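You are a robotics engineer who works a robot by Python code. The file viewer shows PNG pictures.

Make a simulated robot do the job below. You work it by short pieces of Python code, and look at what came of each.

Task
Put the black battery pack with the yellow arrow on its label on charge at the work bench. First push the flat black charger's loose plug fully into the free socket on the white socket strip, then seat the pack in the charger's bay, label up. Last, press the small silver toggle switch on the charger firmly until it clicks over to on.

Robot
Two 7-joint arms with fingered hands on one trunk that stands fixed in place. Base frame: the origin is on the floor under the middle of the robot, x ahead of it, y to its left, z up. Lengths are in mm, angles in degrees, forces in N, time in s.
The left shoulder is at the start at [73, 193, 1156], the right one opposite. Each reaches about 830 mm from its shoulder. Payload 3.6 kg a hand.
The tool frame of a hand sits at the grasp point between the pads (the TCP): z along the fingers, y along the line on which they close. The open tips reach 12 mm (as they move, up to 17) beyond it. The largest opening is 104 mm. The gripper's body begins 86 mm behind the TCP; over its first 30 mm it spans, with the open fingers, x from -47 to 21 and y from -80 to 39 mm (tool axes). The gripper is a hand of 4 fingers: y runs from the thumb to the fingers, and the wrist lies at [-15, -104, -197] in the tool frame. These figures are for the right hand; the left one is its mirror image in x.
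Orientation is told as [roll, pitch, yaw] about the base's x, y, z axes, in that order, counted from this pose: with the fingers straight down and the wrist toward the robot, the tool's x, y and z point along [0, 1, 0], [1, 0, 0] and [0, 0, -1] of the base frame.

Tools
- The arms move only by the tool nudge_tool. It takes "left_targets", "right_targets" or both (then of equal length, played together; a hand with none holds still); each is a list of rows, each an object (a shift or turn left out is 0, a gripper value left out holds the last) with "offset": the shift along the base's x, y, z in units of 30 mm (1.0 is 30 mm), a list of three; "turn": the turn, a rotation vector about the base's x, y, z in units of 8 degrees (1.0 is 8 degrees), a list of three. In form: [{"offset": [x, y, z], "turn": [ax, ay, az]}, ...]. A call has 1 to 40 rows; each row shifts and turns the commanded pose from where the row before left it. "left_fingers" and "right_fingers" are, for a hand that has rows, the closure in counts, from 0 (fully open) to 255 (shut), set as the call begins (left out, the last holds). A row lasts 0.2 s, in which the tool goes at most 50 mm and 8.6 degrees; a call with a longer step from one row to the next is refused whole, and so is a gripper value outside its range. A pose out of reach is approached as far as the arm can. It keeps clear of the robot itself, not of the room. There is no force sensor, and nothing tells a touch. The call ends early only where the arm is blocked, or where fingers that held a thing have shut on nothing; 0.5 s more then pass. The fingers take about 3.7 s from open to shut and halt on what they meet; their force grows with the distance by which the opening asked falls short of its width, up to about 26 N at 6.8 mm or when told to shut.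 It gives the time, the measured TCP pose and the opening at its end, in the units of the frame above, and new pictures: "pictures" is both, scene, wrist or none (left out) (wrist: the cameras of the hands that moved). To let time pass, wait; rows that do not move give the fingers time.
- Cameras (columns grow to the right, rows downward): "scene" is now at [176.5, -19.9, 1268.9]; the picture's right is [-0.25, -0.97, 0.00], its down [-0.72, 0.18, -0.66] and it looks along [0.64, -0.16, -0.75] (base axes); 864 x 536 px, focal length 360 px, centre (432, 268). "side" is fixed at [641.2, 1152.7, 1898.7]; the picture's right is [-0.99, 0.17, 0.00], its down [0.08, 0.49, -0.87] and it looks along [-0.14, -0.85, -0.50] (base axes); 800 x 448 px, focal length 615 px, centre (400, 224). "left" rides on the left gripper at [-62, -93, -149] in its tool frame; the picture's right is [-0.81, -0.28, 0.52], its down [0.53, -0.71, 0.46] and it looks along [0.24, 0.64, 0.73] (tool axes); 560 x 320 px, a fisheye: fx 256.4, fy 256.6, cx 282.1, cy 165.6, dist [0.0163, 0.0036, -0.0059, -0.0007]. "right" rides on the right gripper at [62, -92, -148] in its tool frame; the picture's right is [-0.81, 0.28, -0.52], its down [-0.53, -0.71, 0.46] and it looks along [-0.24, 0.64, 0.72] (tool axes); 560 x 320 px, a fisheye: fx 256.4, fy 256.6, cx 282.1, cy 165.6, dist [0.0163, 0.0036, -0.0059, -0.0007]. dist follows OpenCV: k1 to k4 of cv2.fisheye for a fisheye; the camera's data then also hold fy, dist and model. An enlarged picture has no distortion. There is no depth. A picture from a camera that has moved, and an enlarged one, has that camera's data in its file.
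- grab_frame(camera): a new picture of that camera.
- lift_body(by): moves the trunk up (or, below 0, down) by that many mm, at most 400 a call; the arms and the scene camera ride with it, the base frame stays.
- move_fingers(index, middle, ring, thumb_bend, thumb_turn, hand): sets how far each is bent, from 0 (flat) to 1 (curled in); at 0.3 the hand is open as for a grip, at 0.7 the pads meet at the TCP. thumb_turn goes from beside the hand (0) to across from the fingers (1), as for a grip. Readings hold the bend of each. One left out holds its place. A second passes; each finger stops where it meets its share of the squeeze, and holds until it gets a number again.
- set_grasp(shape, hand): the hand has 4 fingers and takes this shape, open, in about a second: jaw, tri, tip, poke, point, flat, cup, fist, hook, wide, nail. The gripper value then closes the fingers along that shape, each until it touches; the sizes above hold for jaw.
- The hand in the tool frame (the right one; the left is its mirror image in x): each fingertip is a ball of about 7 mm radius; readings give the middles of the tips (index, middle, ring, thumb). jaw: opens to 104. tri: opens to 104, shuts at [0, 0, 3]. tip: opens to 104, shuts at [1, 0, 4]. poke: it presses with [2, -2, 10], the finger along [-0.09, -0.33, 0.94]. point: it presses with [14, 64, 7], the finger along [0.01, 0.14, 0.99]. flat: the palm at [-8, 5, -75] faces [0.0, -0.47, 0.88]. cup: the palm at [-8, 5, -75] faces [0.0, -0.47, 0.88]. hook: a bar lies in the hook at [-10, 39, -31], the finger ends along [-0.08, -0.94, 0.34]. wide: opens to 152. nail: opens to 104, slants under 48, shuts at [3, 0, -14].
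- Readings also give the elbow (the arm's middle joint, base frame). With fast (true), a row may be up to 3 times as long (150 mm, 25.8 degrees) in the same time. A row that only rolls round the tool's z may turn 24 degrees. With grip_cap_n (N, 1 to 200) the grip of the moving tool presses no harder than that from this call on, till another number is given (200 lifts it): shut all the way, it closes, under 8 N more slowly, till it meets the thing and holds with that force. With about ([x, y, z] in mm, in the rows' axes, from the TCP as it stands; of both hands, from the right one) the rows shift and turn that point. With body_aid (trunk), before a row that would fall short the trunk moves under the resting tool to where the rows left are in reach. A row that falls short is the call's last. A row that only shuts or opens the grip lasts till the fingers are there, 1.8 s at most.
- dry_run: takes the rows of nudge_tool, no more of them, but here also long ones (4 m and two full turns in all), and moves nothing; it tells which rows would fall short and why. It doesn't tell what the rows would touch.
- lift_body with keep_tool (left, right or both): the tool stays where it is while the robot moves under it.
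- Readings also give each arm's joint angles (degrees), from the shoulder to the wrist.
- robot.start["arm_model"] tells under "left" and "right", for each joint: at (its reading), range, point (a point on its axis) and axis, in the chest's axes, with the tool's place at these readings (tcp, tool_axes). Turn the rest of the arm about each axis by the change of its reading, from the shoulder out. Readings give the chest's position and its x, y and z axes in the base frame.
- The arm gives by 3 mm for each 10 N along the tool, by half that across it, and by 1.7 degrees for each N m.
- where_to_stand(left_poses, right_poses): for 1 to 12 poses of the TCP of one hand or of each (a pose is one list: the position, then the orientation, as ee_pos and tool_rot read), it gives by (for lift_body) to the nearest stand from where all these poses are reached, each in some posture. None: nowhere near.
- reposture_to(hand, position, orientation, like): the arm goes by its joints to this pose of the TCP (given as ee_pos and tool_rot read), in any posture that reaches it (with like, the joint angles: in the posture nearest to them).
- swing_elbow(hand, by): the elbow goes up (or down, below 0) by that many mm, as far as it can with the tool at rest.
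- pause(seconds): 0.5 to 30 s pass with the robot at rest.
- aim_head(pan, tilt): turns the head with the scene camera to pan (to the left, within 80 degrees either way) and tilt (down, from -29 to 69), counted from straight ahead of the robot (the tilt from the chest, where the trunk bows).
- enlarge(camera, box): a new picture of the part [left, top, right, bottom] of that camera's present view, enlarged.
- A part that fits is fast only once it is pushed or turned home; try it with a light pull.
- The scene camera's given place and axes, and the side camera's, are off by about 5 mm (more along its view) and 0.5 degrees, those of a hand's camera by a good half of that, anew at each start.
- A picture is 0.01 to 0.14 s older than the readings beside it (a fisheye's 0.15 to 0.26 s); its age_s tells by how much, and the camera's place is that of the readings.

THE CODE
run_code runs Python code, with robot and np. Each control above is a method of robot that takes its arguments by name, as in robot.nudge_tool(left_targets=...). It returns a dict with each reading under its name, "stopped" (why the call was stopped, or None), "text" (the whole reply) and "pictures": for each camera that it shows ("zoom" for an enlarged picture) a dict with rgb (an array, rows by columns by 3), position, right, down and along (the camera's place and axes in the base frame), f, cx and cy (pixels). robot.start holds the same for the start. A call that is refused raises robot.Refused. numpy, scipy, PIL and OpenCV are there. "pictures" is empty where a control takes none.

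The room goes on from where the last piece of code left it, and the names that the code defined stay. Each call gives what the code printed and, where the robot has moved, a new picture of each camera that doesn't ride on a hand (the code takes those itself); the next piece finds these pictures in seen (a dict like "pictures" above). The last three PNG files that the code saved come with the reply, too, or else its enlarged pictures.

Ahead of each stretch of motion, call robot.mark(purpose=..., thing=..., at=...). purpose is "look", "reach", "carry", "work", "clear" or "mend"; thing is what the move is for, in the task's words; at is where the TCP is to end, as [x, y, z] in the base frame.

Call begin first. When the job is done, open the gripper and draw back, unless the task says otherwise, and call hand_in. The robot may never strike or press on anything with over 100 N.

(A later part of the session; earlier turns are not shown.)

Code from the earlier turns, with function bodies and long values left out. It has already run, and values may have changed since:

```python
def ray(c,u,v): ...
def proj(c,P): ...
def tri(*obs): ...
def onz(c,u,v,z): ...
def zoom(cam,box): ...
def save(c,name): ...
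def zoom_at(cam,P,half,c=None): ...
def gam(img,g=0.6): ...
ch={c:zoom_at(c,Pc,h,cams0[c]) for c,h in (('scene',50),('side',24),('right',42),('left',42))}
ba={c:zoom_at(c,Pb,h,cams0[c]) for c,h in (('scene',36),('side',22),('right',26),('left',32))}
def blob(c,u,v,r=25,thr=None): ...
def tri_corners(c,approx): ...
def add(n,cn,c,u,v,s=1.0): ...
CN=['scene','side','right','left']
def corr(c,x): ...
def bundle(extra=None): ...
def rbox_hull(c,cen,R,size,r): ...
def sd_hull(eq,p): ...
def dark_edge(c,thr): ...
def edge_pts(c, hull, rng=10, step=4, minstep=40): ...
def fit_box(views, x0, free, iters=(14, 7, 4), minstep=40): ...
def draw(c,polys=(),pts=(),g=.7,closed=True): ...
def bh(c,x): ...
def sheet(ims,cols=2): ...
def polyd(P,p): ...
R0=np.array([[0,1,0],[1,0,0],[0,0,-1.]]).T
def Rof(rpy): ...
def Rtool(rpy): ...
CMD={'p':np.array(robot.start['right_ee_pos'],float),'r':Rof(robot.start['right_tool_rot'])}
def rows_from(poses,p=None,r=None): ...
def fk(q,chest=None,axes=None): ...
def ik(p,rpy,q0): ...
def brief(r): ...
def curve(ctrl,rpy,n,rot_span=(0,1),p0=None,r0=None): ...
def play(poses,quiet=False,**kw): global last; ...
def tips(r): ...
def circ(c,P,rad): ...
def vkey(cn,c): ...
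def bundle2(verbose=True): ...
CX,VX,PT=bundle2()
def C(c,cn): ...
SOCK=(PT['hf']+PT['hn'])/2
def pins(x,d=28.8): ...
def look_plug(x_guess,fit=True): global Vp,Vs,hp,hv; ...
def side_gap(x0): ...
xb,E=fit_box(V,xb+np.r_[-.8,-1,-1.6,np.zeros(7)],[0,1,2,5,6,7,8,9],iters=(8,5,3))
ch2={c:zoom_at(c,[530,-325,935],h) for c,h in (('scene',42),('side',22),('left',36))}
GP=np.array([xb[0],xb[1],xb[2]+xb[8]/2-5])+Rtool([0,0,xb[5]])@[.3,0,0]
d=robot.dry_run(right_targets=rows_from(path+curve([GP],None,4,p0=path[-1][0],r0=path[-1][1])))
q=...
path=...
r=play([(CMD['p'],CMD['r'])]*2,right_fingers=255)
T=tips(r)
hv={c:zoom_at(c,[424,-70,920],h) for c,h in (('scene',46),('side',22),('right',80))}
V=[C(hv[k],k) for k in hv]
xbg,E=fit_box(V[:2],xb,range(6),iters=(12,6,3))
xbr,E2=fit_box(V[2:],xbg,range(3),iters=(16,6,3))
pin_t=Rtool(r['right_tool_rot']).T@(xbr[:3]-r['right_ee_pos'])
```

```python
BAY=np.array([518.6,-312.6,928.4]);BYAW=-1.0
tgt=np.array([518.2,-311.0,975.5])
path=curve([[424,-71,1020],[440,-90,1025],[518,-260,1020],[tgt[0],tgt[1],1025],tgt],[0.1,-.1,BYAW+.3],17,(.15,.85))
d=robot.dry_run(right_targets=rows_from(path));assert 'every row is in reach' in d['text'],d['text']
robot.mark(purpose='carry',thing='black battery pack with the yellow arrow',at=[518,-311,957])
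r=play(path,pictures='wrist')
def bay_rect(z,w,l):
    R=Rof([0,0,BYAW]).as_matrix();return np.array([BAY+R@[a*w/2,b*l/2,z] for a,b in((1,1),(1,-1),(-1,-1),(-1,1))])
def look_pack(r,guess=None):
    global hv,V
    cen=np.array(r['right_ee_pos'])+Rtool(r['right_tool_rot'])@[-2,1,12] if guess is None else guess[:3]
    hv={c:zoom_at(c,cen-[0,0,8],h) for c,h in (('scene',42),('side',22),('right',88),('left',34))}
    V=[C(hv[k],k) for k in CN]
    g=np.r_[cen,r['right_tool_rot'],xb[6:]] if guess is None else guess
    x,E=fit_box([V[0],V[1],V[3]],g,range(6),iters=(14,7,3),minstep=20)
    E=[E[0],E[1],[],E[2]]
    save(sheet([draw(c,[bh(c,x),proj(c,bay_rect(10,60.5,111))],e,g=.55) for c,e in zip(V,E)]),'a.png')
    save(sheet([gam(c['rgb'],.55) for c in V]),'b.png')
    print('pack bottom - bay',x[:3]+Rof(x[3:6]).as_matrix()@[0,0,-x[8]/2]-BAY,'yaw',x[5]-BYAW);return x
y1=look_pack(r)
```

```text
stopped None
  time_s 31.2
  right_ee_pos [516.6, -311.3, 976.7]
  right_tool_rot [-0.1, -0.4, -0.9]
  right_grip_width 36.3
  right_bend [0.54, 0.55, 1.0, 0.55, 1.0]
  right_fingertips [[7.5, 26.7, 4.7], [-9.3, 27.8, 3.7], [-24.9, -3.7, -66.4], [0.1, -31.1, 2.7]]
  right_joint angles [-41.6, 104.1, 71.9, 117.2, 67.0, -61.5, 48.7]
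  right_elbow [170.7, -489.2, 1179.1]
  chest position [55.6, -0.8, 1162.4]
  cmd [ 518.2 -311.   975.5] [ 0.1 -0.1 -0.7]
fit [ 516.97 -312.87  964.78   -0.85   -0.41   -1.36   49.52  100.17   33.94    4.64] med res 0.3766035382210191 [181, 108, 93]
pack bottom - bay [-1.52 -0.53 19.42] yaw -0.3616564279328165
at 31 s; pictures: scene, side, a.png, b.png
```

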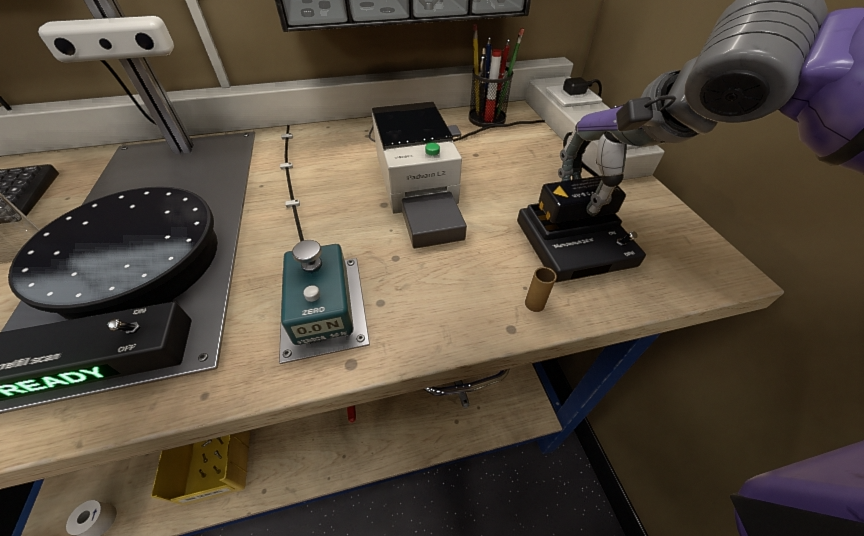

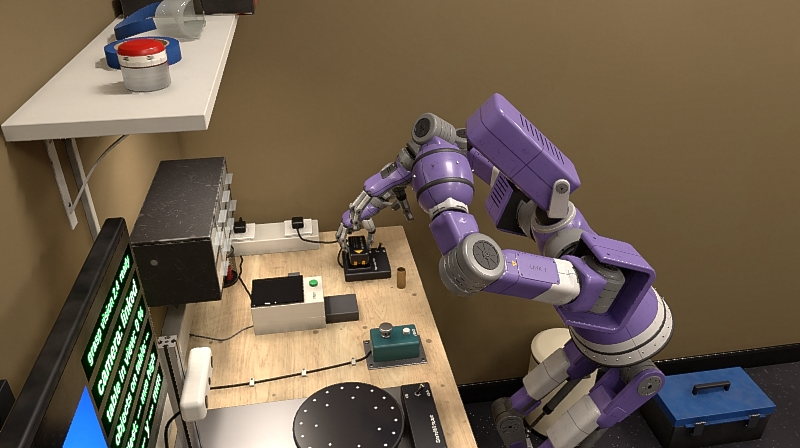

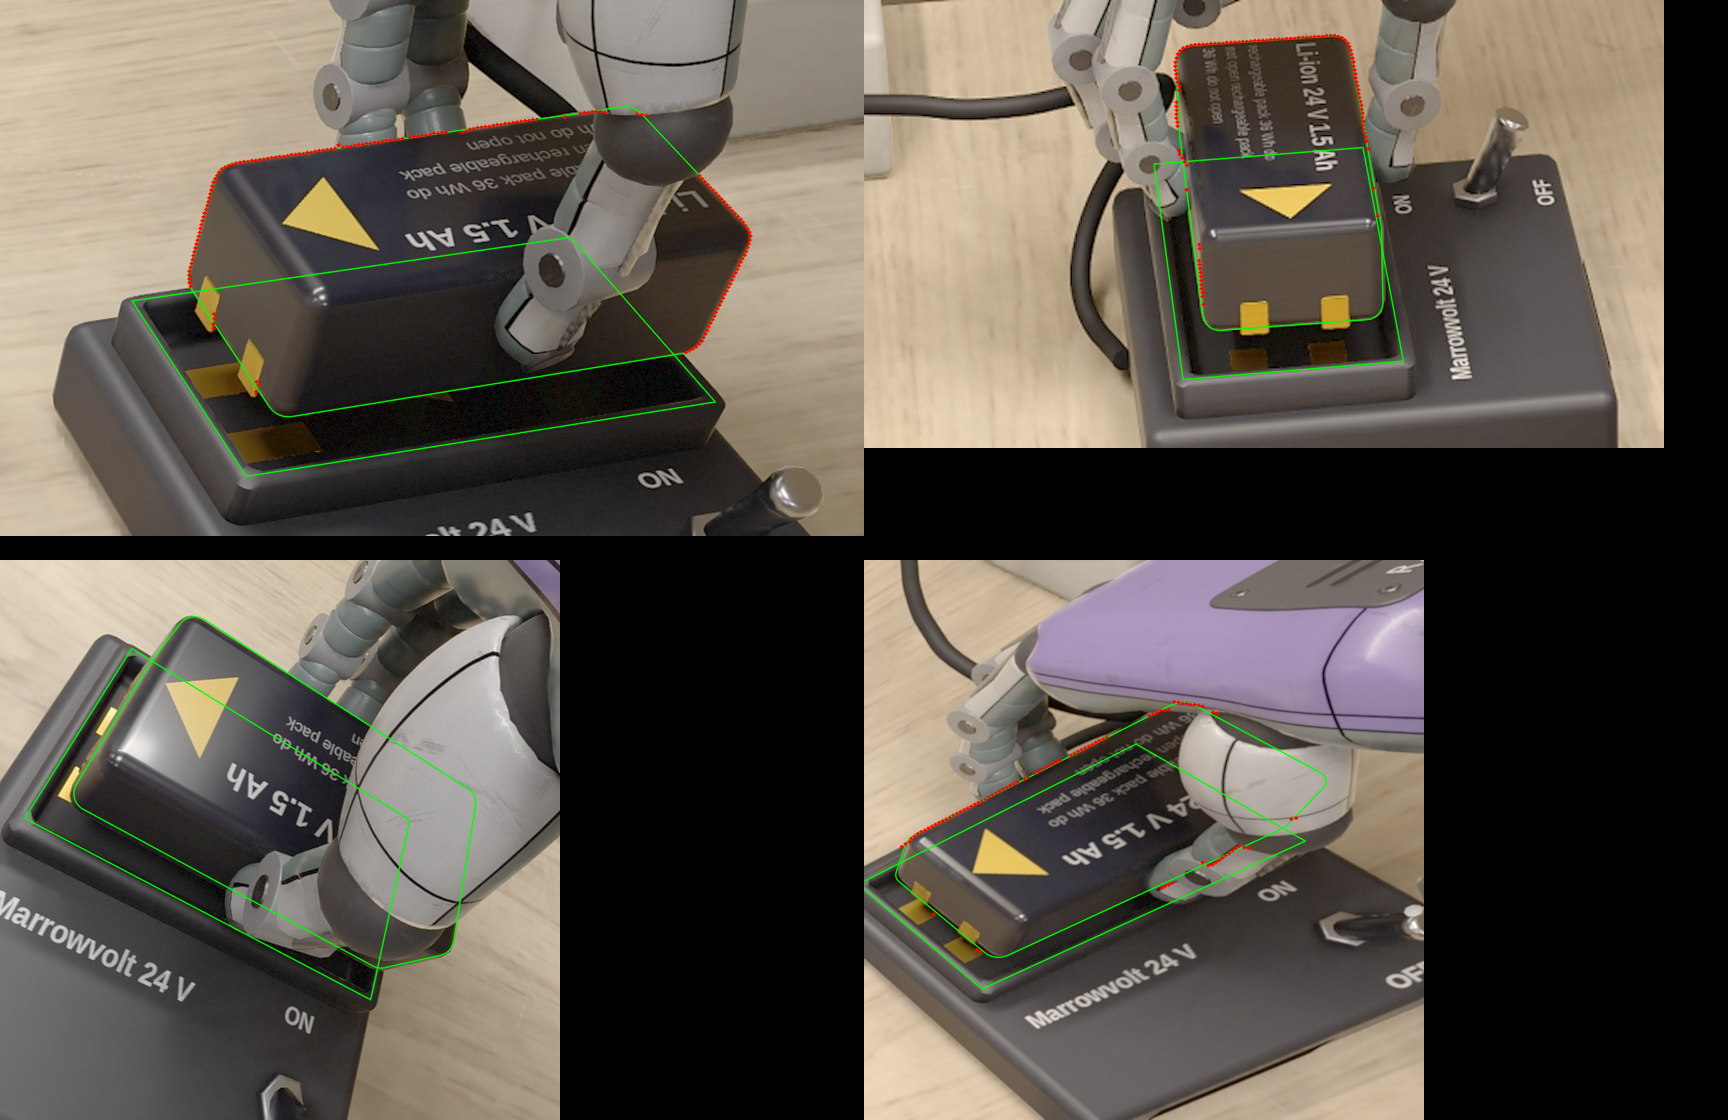

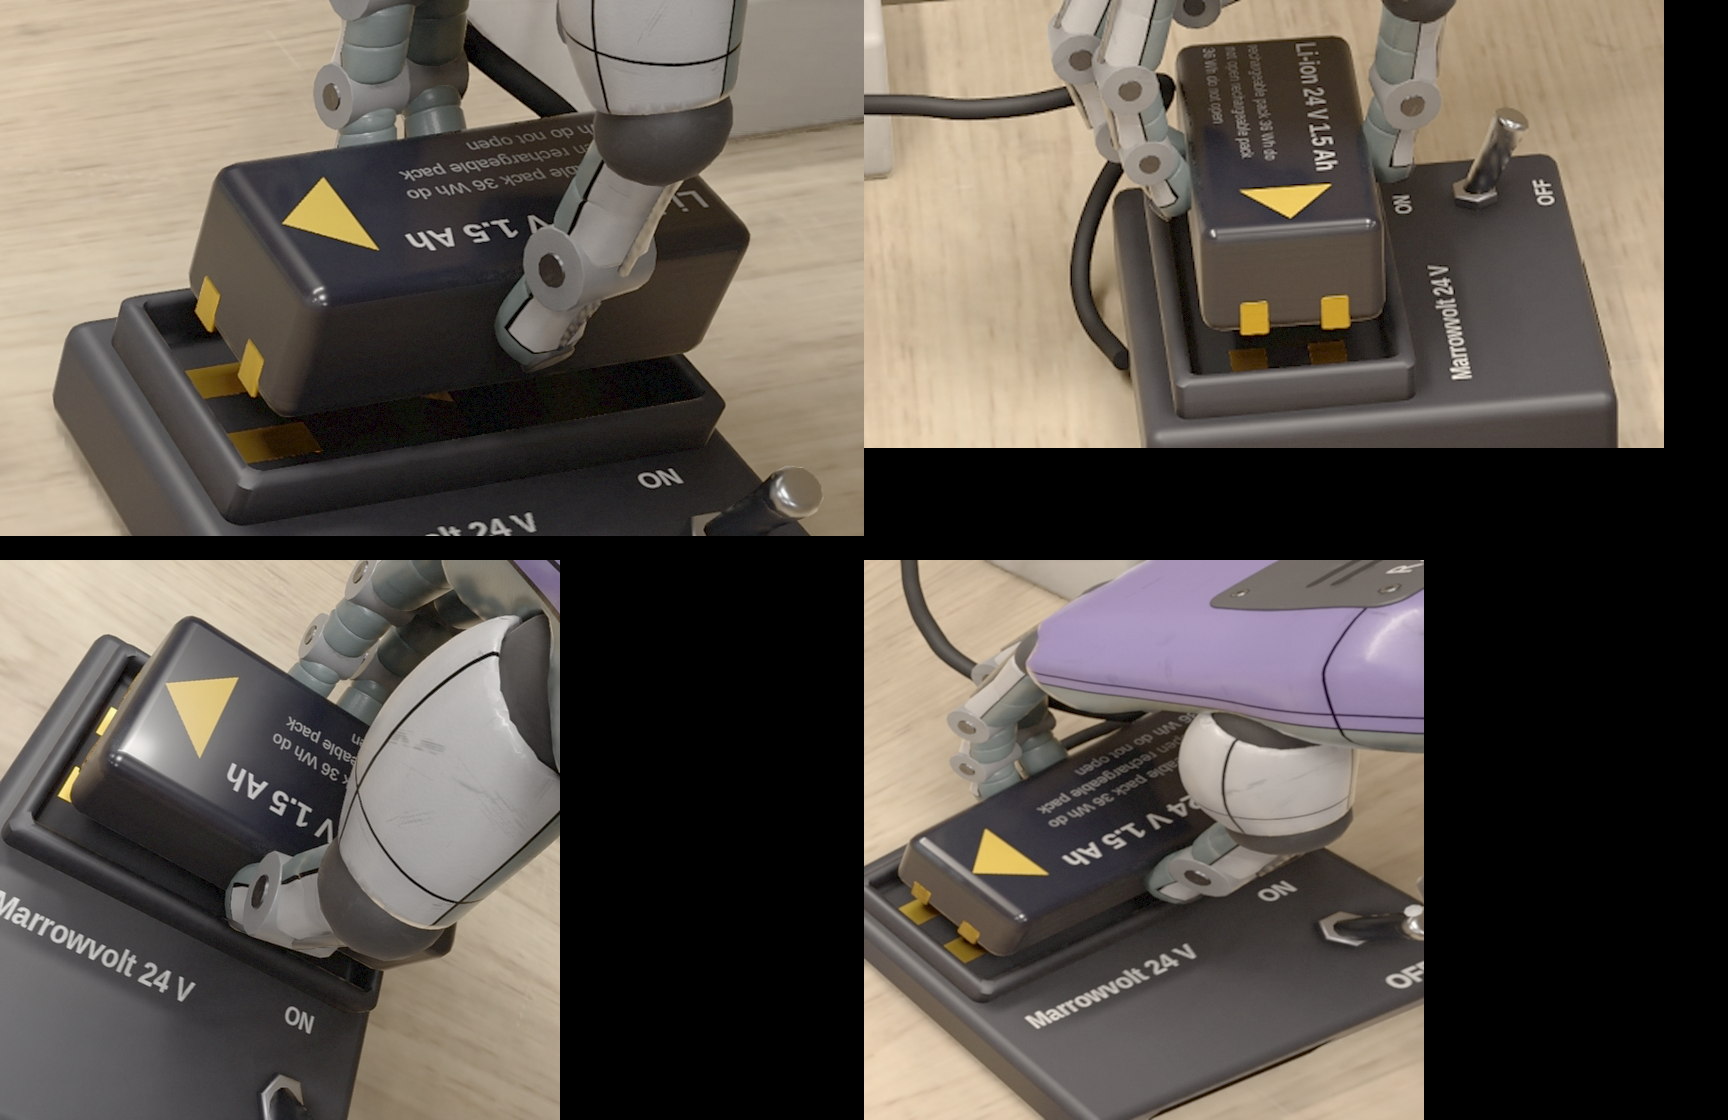

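```python
e=CMD['r'].as_euler('xyz',degrees=True)+[.7,.35,.35]
r=play(curve([CMD['p']+[1.5,.2,-5],CMD['p']+[1.5,.2,-12],CMD['p']+[1.5,.2,-23]],e,7,(0,.45)))
g=y1.copy();g[:3]=BAY+[0,0,17];g[3:6]=[0,0,BYAW]
y2=look_pack(r,g)
```

```text
stopped None
  time_s 32.8
  right_ee_pos [518.0, -310.1, 956.2]
  right_tool_rot [0.5, -0.1, -0.4]
  right_grip_width 36.3
  right_bend [0.54, 0.55, 1.0, 0.55, 1.0]
  right_fingertips [[7.5, 26.7, 4.7], [-9.3, 27.8, 3.7], [-24.9, -3.7, -66.4], [-0.1, -31.7, 2.3]]
  right_joint angles [-43.4, 104.4, 70.1, 116.3, 65.7, -58.2, 49.1]
  right_elbow [176.4, -487.1, 1173.7]
  chest position [53.2, -0.3, 1163.6]
  cmd [ 519.7 -310.8  952.5] [ 0.8   0.25 -0.35]
fit [ 517.39 -311.57  946.03    0.22   -0.19   -0.42   49.52  100.17   33.94    4.64] med res 0.4943703440908678 [177, 109, 128]
pack bottom - bay [-1.15  1.1   0.66] yaw 0.5827319581134222
at 33 s; pictures: scene, side, a.png, b.png
```

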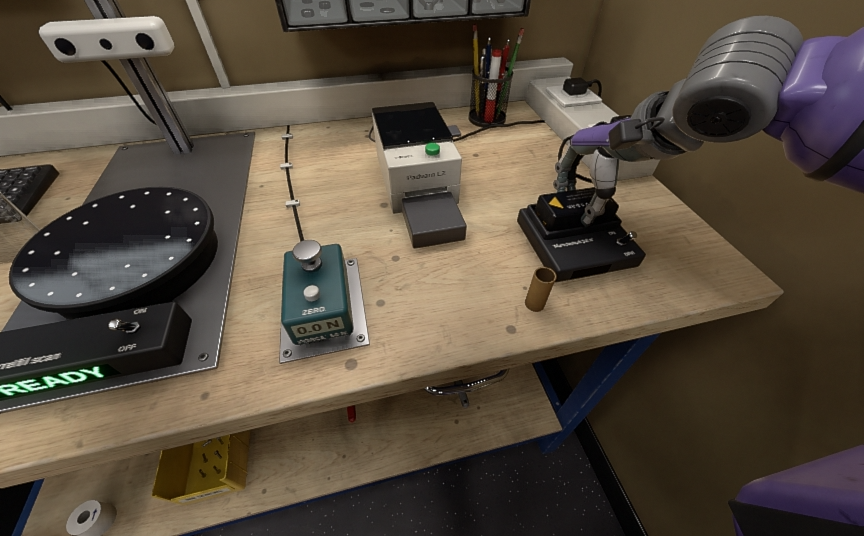

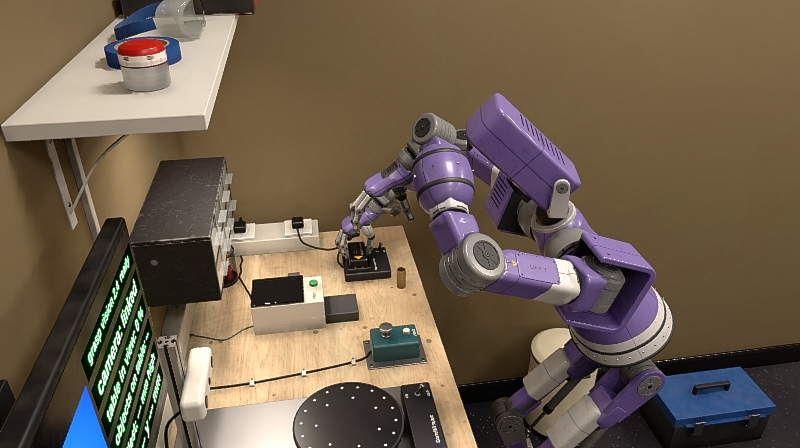

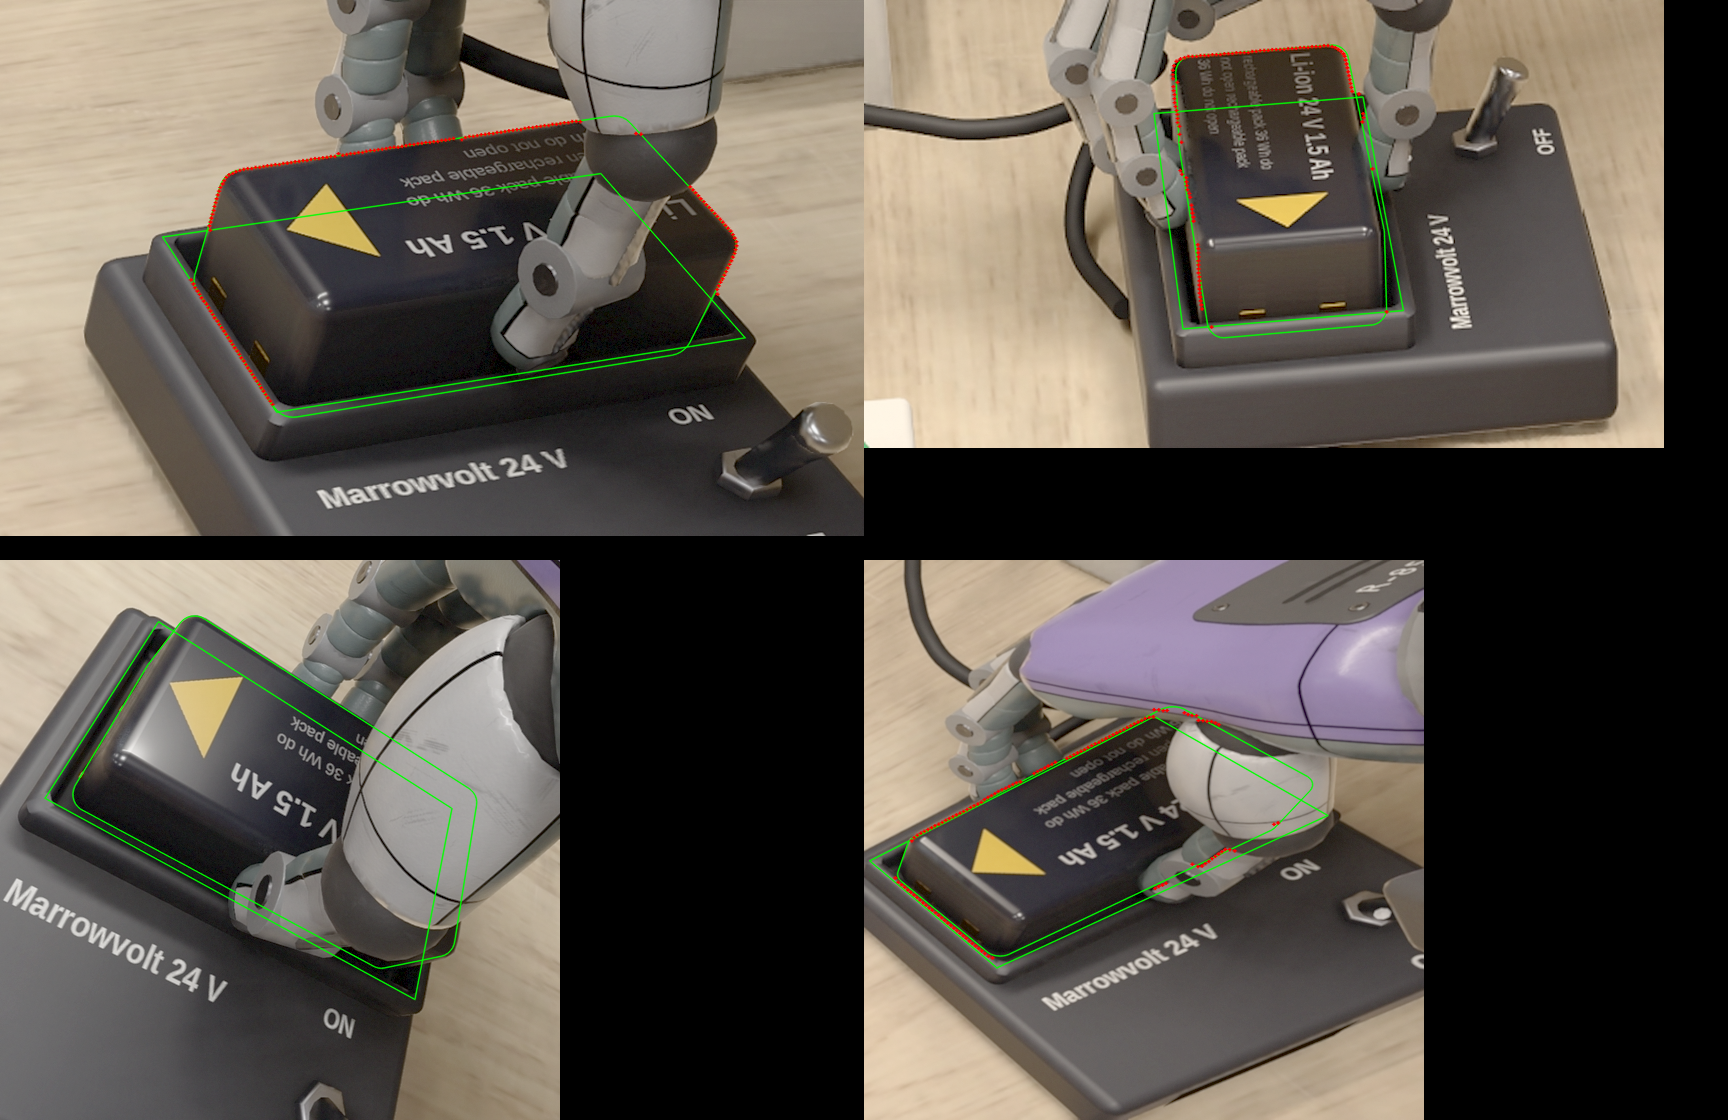

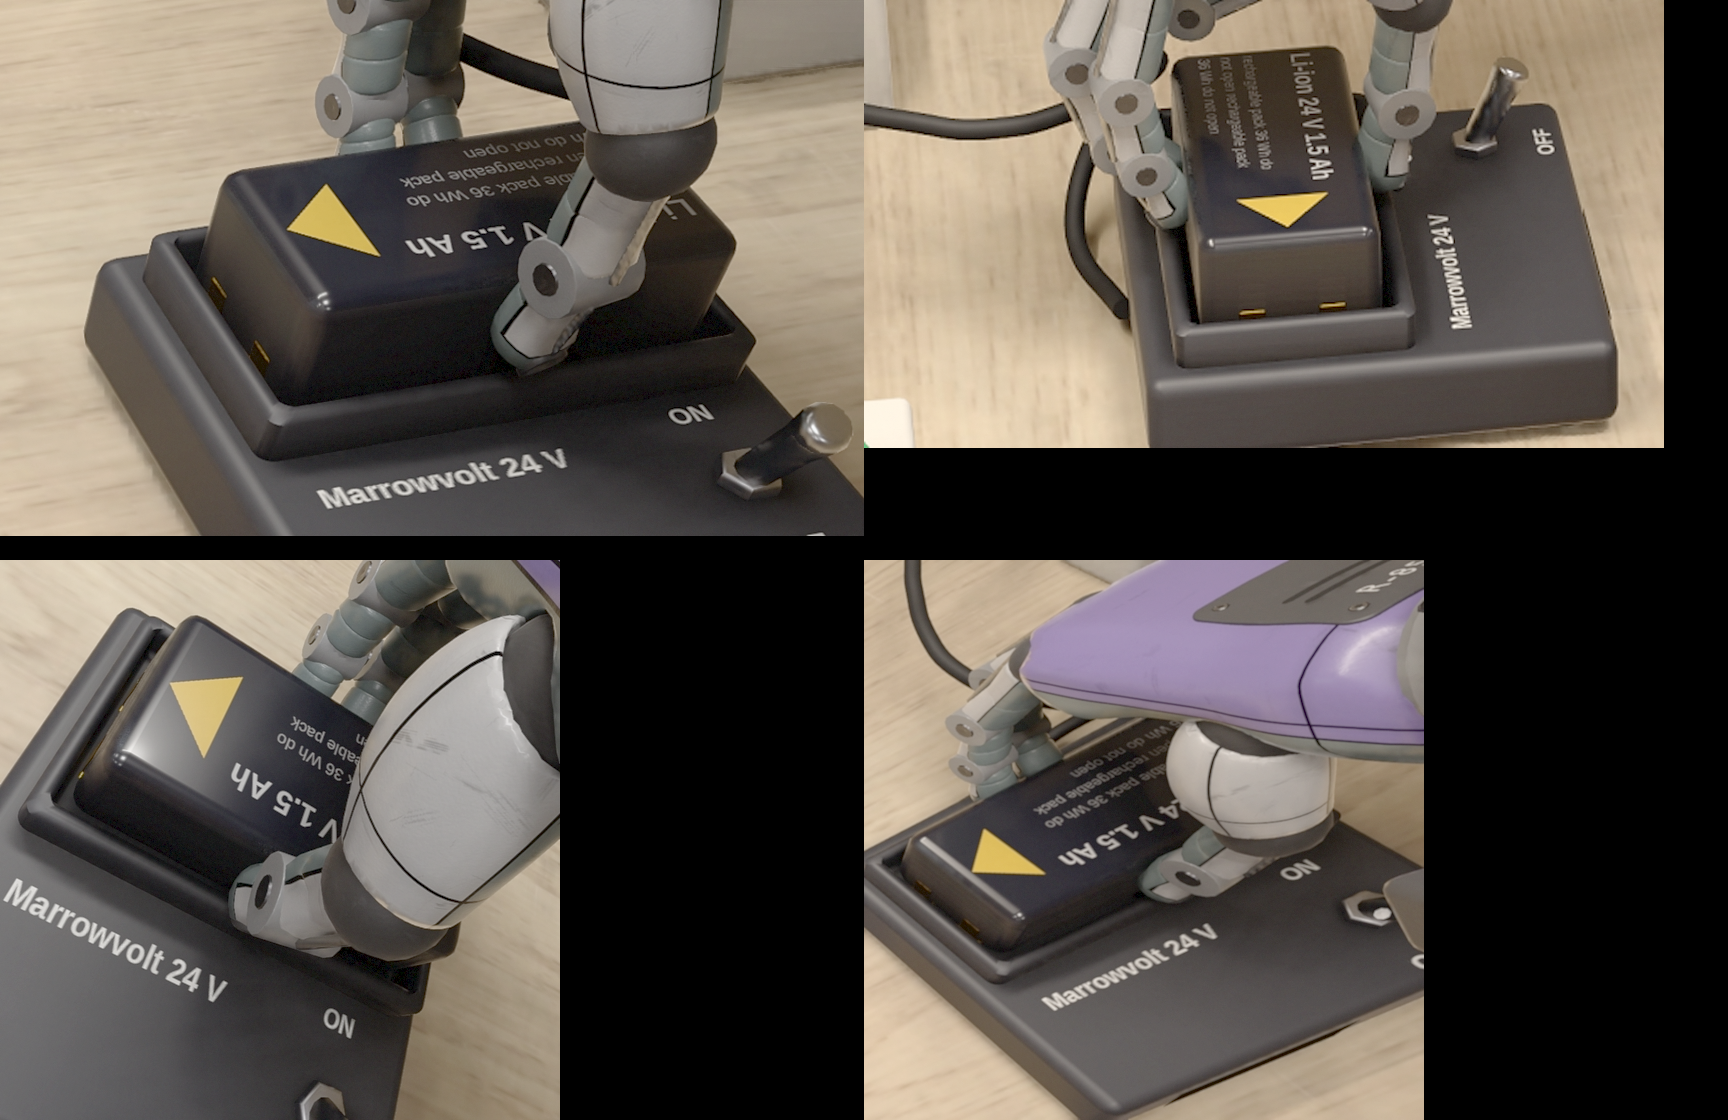

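```python
TOG=PT['tog'];Vc={k:C(ch[k],k) for k in CN}
NUT=tri((Vc['scene'],634,333),(Vc['side'],487,139),(Vc['left'],341,270))[0];print(TOG,NUT)
TH=np.array([0,-43.5,3.4])
def thumb_path(ctrl,rpy,n,span,p0=None,r0=None):
    p0=CMD['p'] if p0 is None else p0;r0=CMD['r'] if r0 is None else r0
    pp=curve(ctrl,rpy,n,span,p0=p0+r0.as_matrix()@R0@TH,r0=r0)
    return [(p-s.as_matrix()@R0@TH,s) for p,s in pp]
p_rel=CMD['p']+[-.5,0,2.5]
ctrl=[[476,-310.5,1005],[420,-325,995],[415,-351.8,962],[425,-351.8,945]]
def sd_box(P,x):
    q=abs(Rof(x[3:6]).inv().apply(P-x[:3]))-x[6:9]/2;return np.linalg.norm(np.maximum(q,0))+min(q.max(),0)
def sd_seg(P,a,b):
    t=np.clip((P-a)@(b-a)/((b-a)@(b-a)),0,1);return np.linalg.norm(a+t*(b-a)-P)
path=thumb_path(ctrl,[0,-30,-1],12,(.05,.9),p0=p_rel)
for p,s in path:
    M=s.as_matrix()@R0;th=p+M@TH;ix=p+M@[8,41,5]
    print(p,s.as_euler('xyz',degrees=True),'thumb',th,'idx-pack %.1f thumb-pack %.1f thumb-tog %.1f'%(sd_box(ix,y2)-8,sd_box(th,y2)-8,sd_seg(th,NUT,TOG)-12.5))
print(max(np.linalg.norm(x['turn'])*8 for x in rows_from(path)))
push=thumb_path([[440,-352,945],[445,-352,949],[457,-352.2,948]],None,6,(0,1),p0=path[-1][0],r0=path[-1][1])
print(robot.dry_run(right_targets=rows_from(path+push))['text'])
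q=np.array(last['right_joint angles'])
for p,s in path[::3]+[path[-1],push[-1]]:
    q,e=ik(p,s.as_euler('xyz',degrees=True),q);print(q,round(e,1),fk(q)[2][3])
```

```text
[ 445.66 -352.25  953.33] [ 457.17 -352.22  930.18]
[ 519.17 -310.81  957.31] [ 0.8   0.25 -0.35] thumb [ 475.66 -310.5   954.1 ] idx-pack 10.0 thumb-pack 9.0 thumb-tog 37.3
[ 518.58 -310.99  964.3 ] [ 0.77 -0.61 -0.37] thumb [ 475.12 -310.66  960.44] idx-pack 9.5 thumb-pack 9.5 thumb-tog 38.5
[ 515.94 -311.76  975.8 ] [ 0.68 -3.53 -0.45] thumb [ 472.74 -311.38  969.73] idx-pack 10.3 thumb-pack 13.0 thumb-tog 39.2
[ 509.17 -313.98  988.51] [ 0.58 -7.2  -0.54] thumb [ 466.44 -313.54  979.69] idx-pack 19.0 thumb-pack 23.0 thumb-tog 38.7
[ 497.36 -318.61  997.93] [  0.46 -11.36  -0.64] thumb [ 455.39 -318.11  986.03] idx-pack 30.1 thumb-pack 35.8 thumb-tog 35.8
[ 483.59 -325.37 1000.94] [  0.35 -15.76  -0.74] thumb [ 442.66 -324.82  985.85] idx-pack 36.3 thumb-pack 46.9 thumb-tog 30.1
[ 471.47 -333.11  998.44] [  0.24 -20.17  -0.83] thumb [ 431.81 -332.53  980.25] idx-pack 37.0 thumb-pack 55.1 thumb-tog 23.6
[ 462.86 -340.69  992.47] [  0.13 -24.33  -0.9 ] thumb [ 424.63 -340.08  971.45] idx-pack 34.0 thumb-pack 60.3 thumb-tog 17.8
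[ 458.38 -346.94  985.06] [  0.05 -28.    -0.97] thumb [ 421.57 -346.32  961.64] idx-pack 29.1 thumb-pack 62.8 thumb-tog 13.7
[ 457.93 -350.87  977.6 ] [ -0. -30.  -1.] thumb [ 421.97 -350.24  952.9 ] idx-pack 23.0 thumb-pack 62.4 thumb-tog 11.3
[ 459.89 -352.3   971.73] [ -0. -30.  -1.] thumb [ 423.93 -351.67  947.03] idx-pack 17.1 thumb-pack 60.4 thumb-tog 10.1
[ 460.97 -352.43  969.69] [ -0. -30.  -1.] thumb [ 425.  -351.8  945. ] idx-pack 15.1 thumb-pack 59.3 thumb-tog 9.8
4.4104876753888265
every row is in reach
right fingertips at the last pose, as now bent (base frame): [[518.0, -345.0, 983.0], [518.0, -362.0, 983.0], [456.0, -377.0, 1029.0], [466.0, -352.0, 955.0]]
[-43.64 104.3   69.95 115.97  66.13 -57.85  48.73] 0.0 [ 175.15 -487.73 1177.62]
[-41.4   98.26  71.88 123.26  60.3  -57.81  51.56] 0.0 [ 144.35 -496.95 1171.98]
[-41.69  82.37  70.15 136.22  43.8  -50.56  55.86] 0.0 [  63.01 -505.03 1142.34]
[-39.61  72.43  58.11 138.92  21.45 -39.01  63.76] 0.0 [  13.03 -497.05 1116.4 ]
[-39.2   73.06  55.96 137.83  18.93 -38.09  65.52] 0.0 [  16.28 -497.65 1116.15]
[-37.77  80.21  54.75 132.7   18.26 -38.16  69.93] 0.0 [  52.61 -503.65 1129.29]
at 33 s; pictures: scene, side
```

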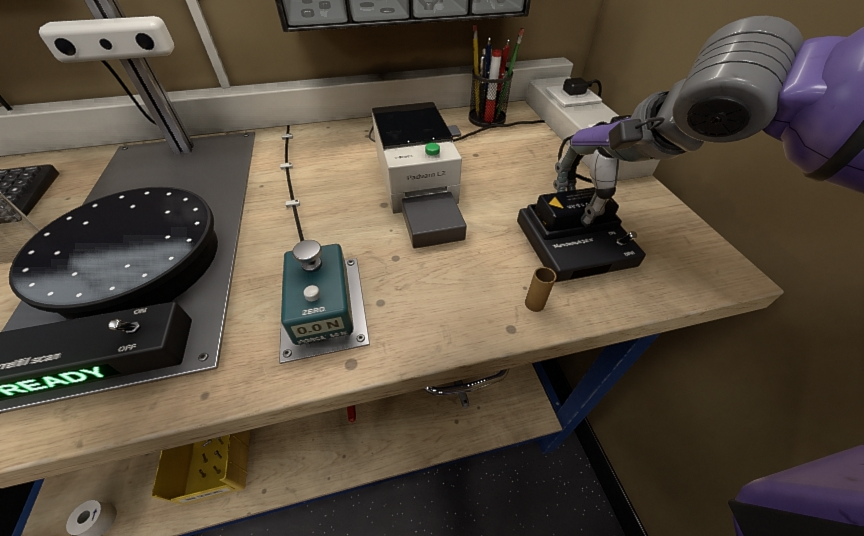

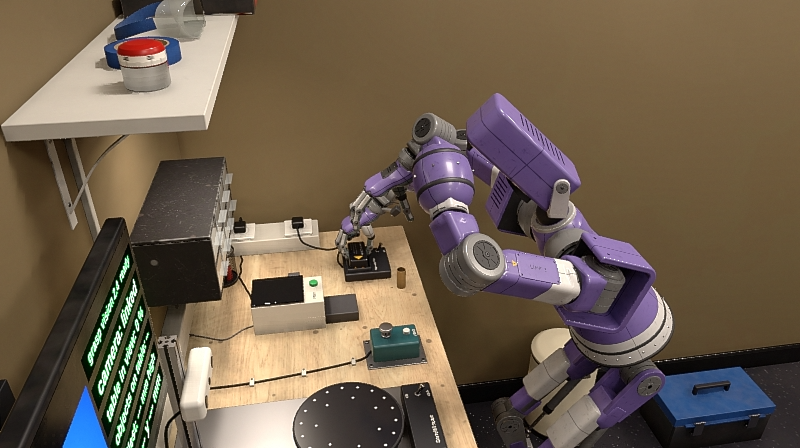

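```python
qs=tri_corners(hv['scene'],[(287,230),(381,257),(327,184)]);qd=tri_corners(hv['side'],[(423,227),(464,193),(373,200)]);ql=tri_corners(hv['left'],[(108,311),(182,315),(123,268)]);qr=tri_corners(hv['right'],[(170,121),(205,198),(243,117)])
for i in range(3):
    print(tri((V[0],*qs[i]),(V[1],*qd[i])),tri((V[3],*ql[i]),(V[1],*qd[i])),tri((V[2],*qr[i]),(V[1],*qd[i])))
print('expected top',PT['ct'][2]+PT['pt'][2]-PT['k1'][2])
print('toggle now',tri((V[0],826,428),(V[1],647.5,69)),PT['tog'])
```

```text
(array([ 519.25, -267.39,  962.12]), array([0.06, 0.06])) (array([ 519.1 , -268.6 ,  961.34]), array([0.07, 0.07])) (array([ 519.05, -266.68,  962.37]), array([0.36, 0.36]))
(array([ 506.45, -282.4 ,  962.12]), array([0.03, 0.03])) (array([ 506.25, -283.83,  961.17]), array([0.09, 0.09])) (array([ 506.24, -281.8 ,  962.28]), array([0.36, 0.36]))
(array([ 531.67, -282.69,  962.14]), array([0.01, 0.01])) (array([ 531.59, -284.04,  961.29]), array([0.03, 0.03])) (array([ 531.58, -282.08,  962.38]), array([0.19, 0.19]))
expected top 962.2919981460384
toggle now (array([ 445.75, -352.52,  952.68]), array([0.23, 0.23])) [ 445.66 -352.25  953.33]
at 33 s; pictures: none, as the robot has not moved
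```

```python
robot.mark(purpose='clear',thing='black battery pack',at=[518,-310,956])
r=play([((CMD['p']+p_rel)/2,CMD['r']),(p_rel,CMD['r']),(p_rel,CMD['r'])],right_fingers=100,quiet=True);print(r['right_grip_width'],r['right_ee_pos'],r['time_s'])
assert r['right_grip_width']>55
robot.mark(purpose='reach',thing='small silver toggle switch on the charger',at=[461,-352,970])
r=play(path,right_fingers=83,pictures='wrist')
def look_tog(r):
    global hv,V
    T=tips(r);print('tips',T)
    hv={c:zoom_at(c,[448,-352,948],h) for c,h in (('scene',30),('side',15),('right',55),('left',24))}
    V=[C(hv[k],k) for k in CN]
    save(sheet([draw(c,[circ(c,T[3],7)],proj(c,[TOG,NUT]),g=.65) for c in V]),'a.png')
look_tog(r)
```

```text
65.3 [518.3, -309.7, 956.1] 33.9
  stopped None
  time_s 36.6
  right_ee_pos [460.1, -352.7, 969.5]
  right_tool_rot [-0.1, -29.8, -0.8]
  right_grip_width 69.0
  right_bend [0.43, 0.43, 0.95, 0.44, 0.99]
  right_fingertips [[9.3, 42.4, 4.8], [-9.5, 42.0, 4.1], [-25.1, -6.8, -55.5], [0.2, -43.2, 3.4]]
  right_joint angles [-43.9, 74.0, 59.8, 137.9, 18.0, -37.7, 67.5]
  right_elbow [19.1, -497.5, 1124.2]
  chest position [55.9, 0.1, 1166.6]
  cmd [ 460.97 -352.43  969.69] [ -0. -30.  -1.]
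tips [[ 499.41 -343.96  986.39]
 [ 498.44 -362.74  986.83]
 [ 426.25 -377.23 1014.32]
 [ 424.31 -352.01  945.08]]
at 37 s; pictures: scene, side, a.png
```

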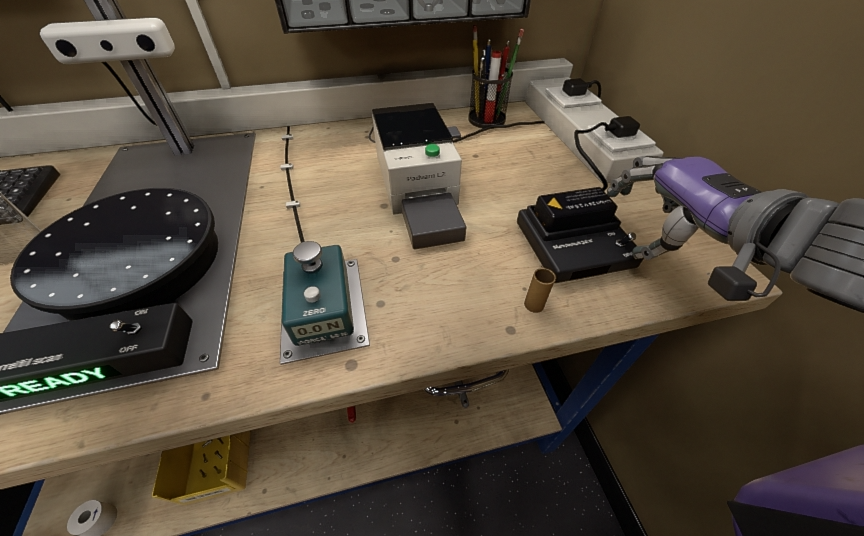

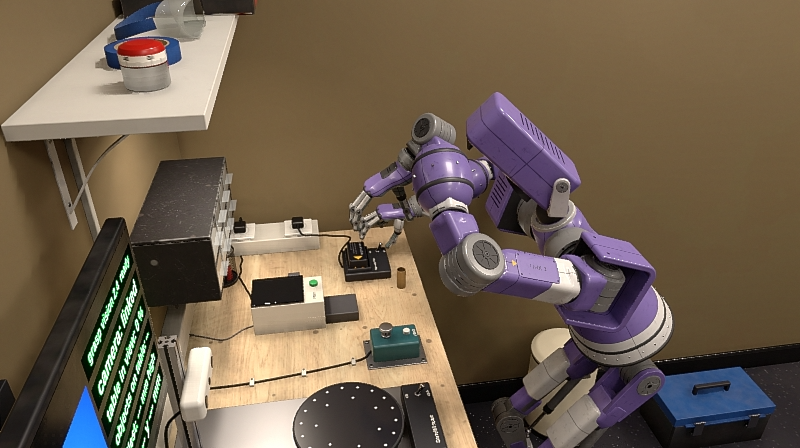

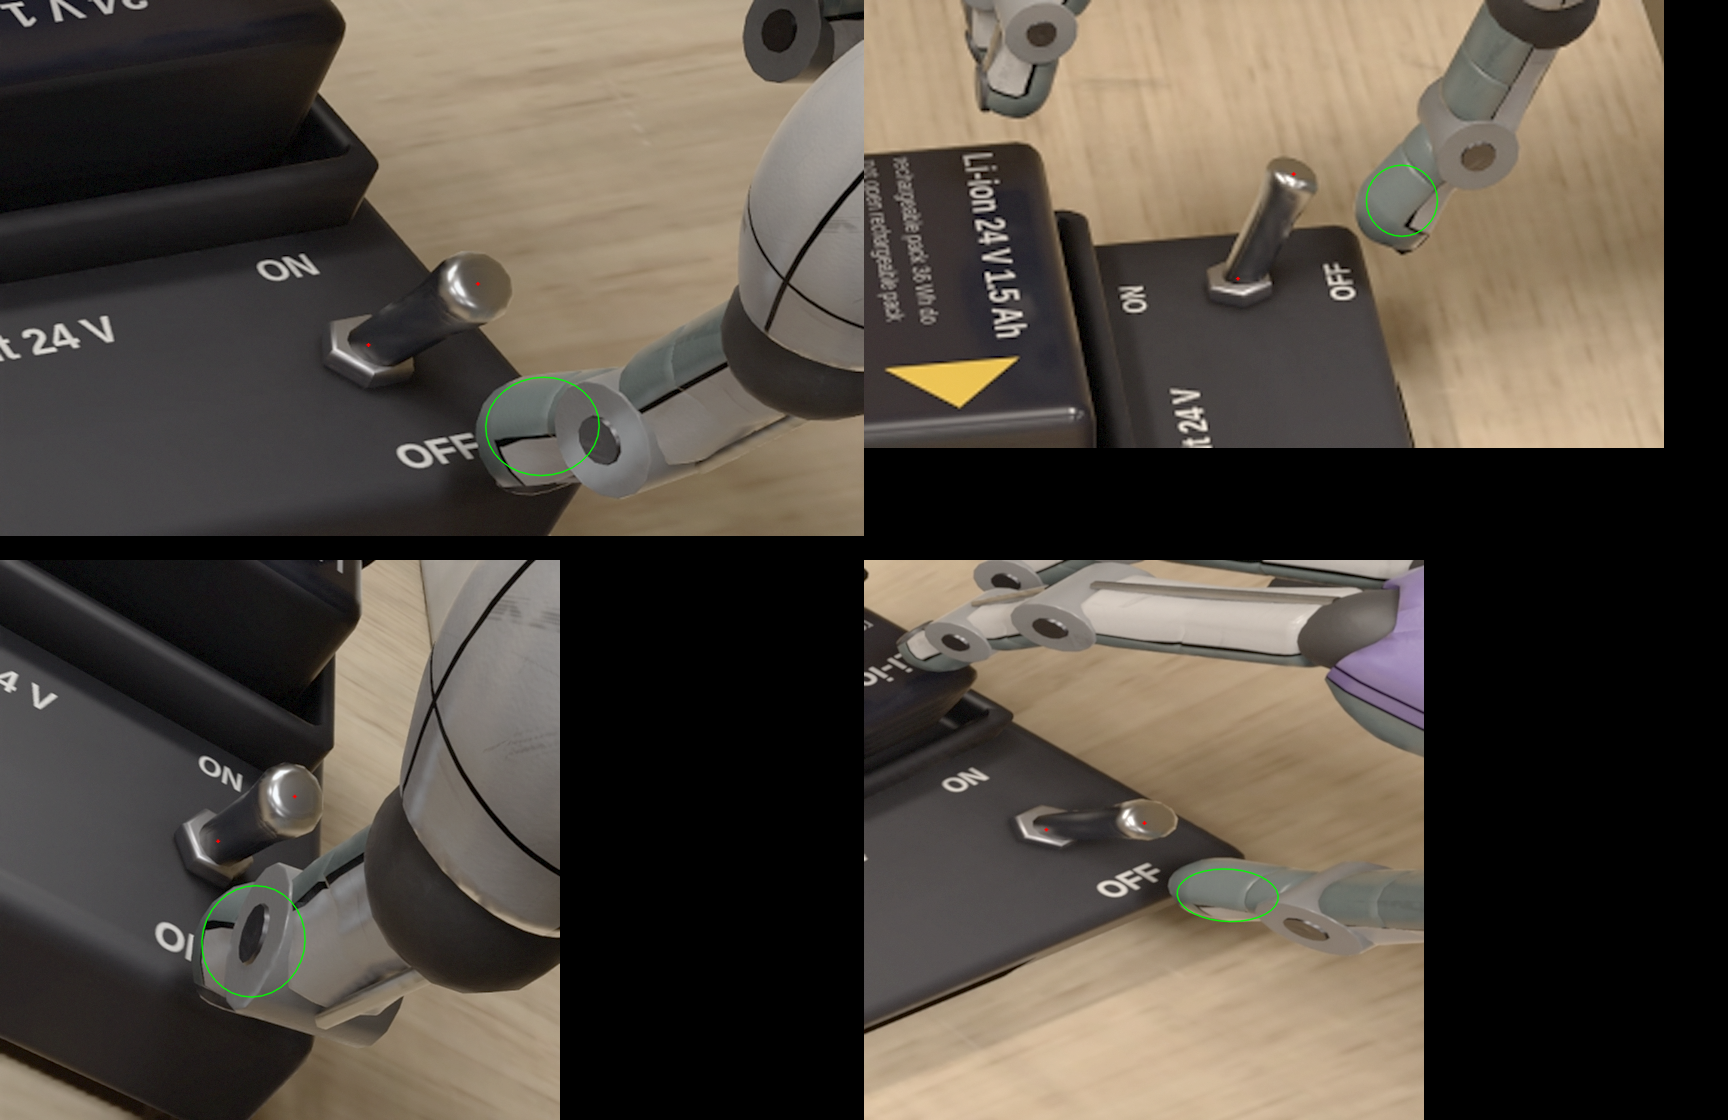

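```python
push=thumb_path([[436,-351.8,948],[445,-351.9,952],[455,-352.0,950.5]],None,7,(0,1))
robot.mark(purpose='work',thing='small silver toggle switch on the charger',at=np.round(push[-1][0]).tolist())
r=play(push)
look_tog(r)
```

```text
stopped None
  time_s 38.5
  right_ee_pos [488.9, -352.6, 976.9]
  right_tool_rot [-0.1, -29.7, -0.8]
  right_grip_width 69.5
  right_bend [0.43, 0.43, 0.95, 0.44, 0.99]
  right_fingertips [[9.3, 42.4, 4.8], [-9.5, 42.0, 4.1], [-25.1, -6.8, -55.5], [0.0, -43.8, 3.3]]
  right_joint angles [-41.8, 80.1, 59.2, 133.3, 19.5, -38.3, 69.3]
  right_elbow [49.0, -503.9, 1131.7]
  chest position [55.7, 0.1, 1166.6]
  cmd [ 490.97 -352.63  975.19] [ -0. -30.  -1.]
tips [[ 528.24 -343.86  993.72]
 [ 527.27 -362.64  994.16]
 [ 455.13 -377.13 1021.78]
 [ 452.49 -352.1   952.33]]
at 38 s; pictures: scene, side, a.png
```

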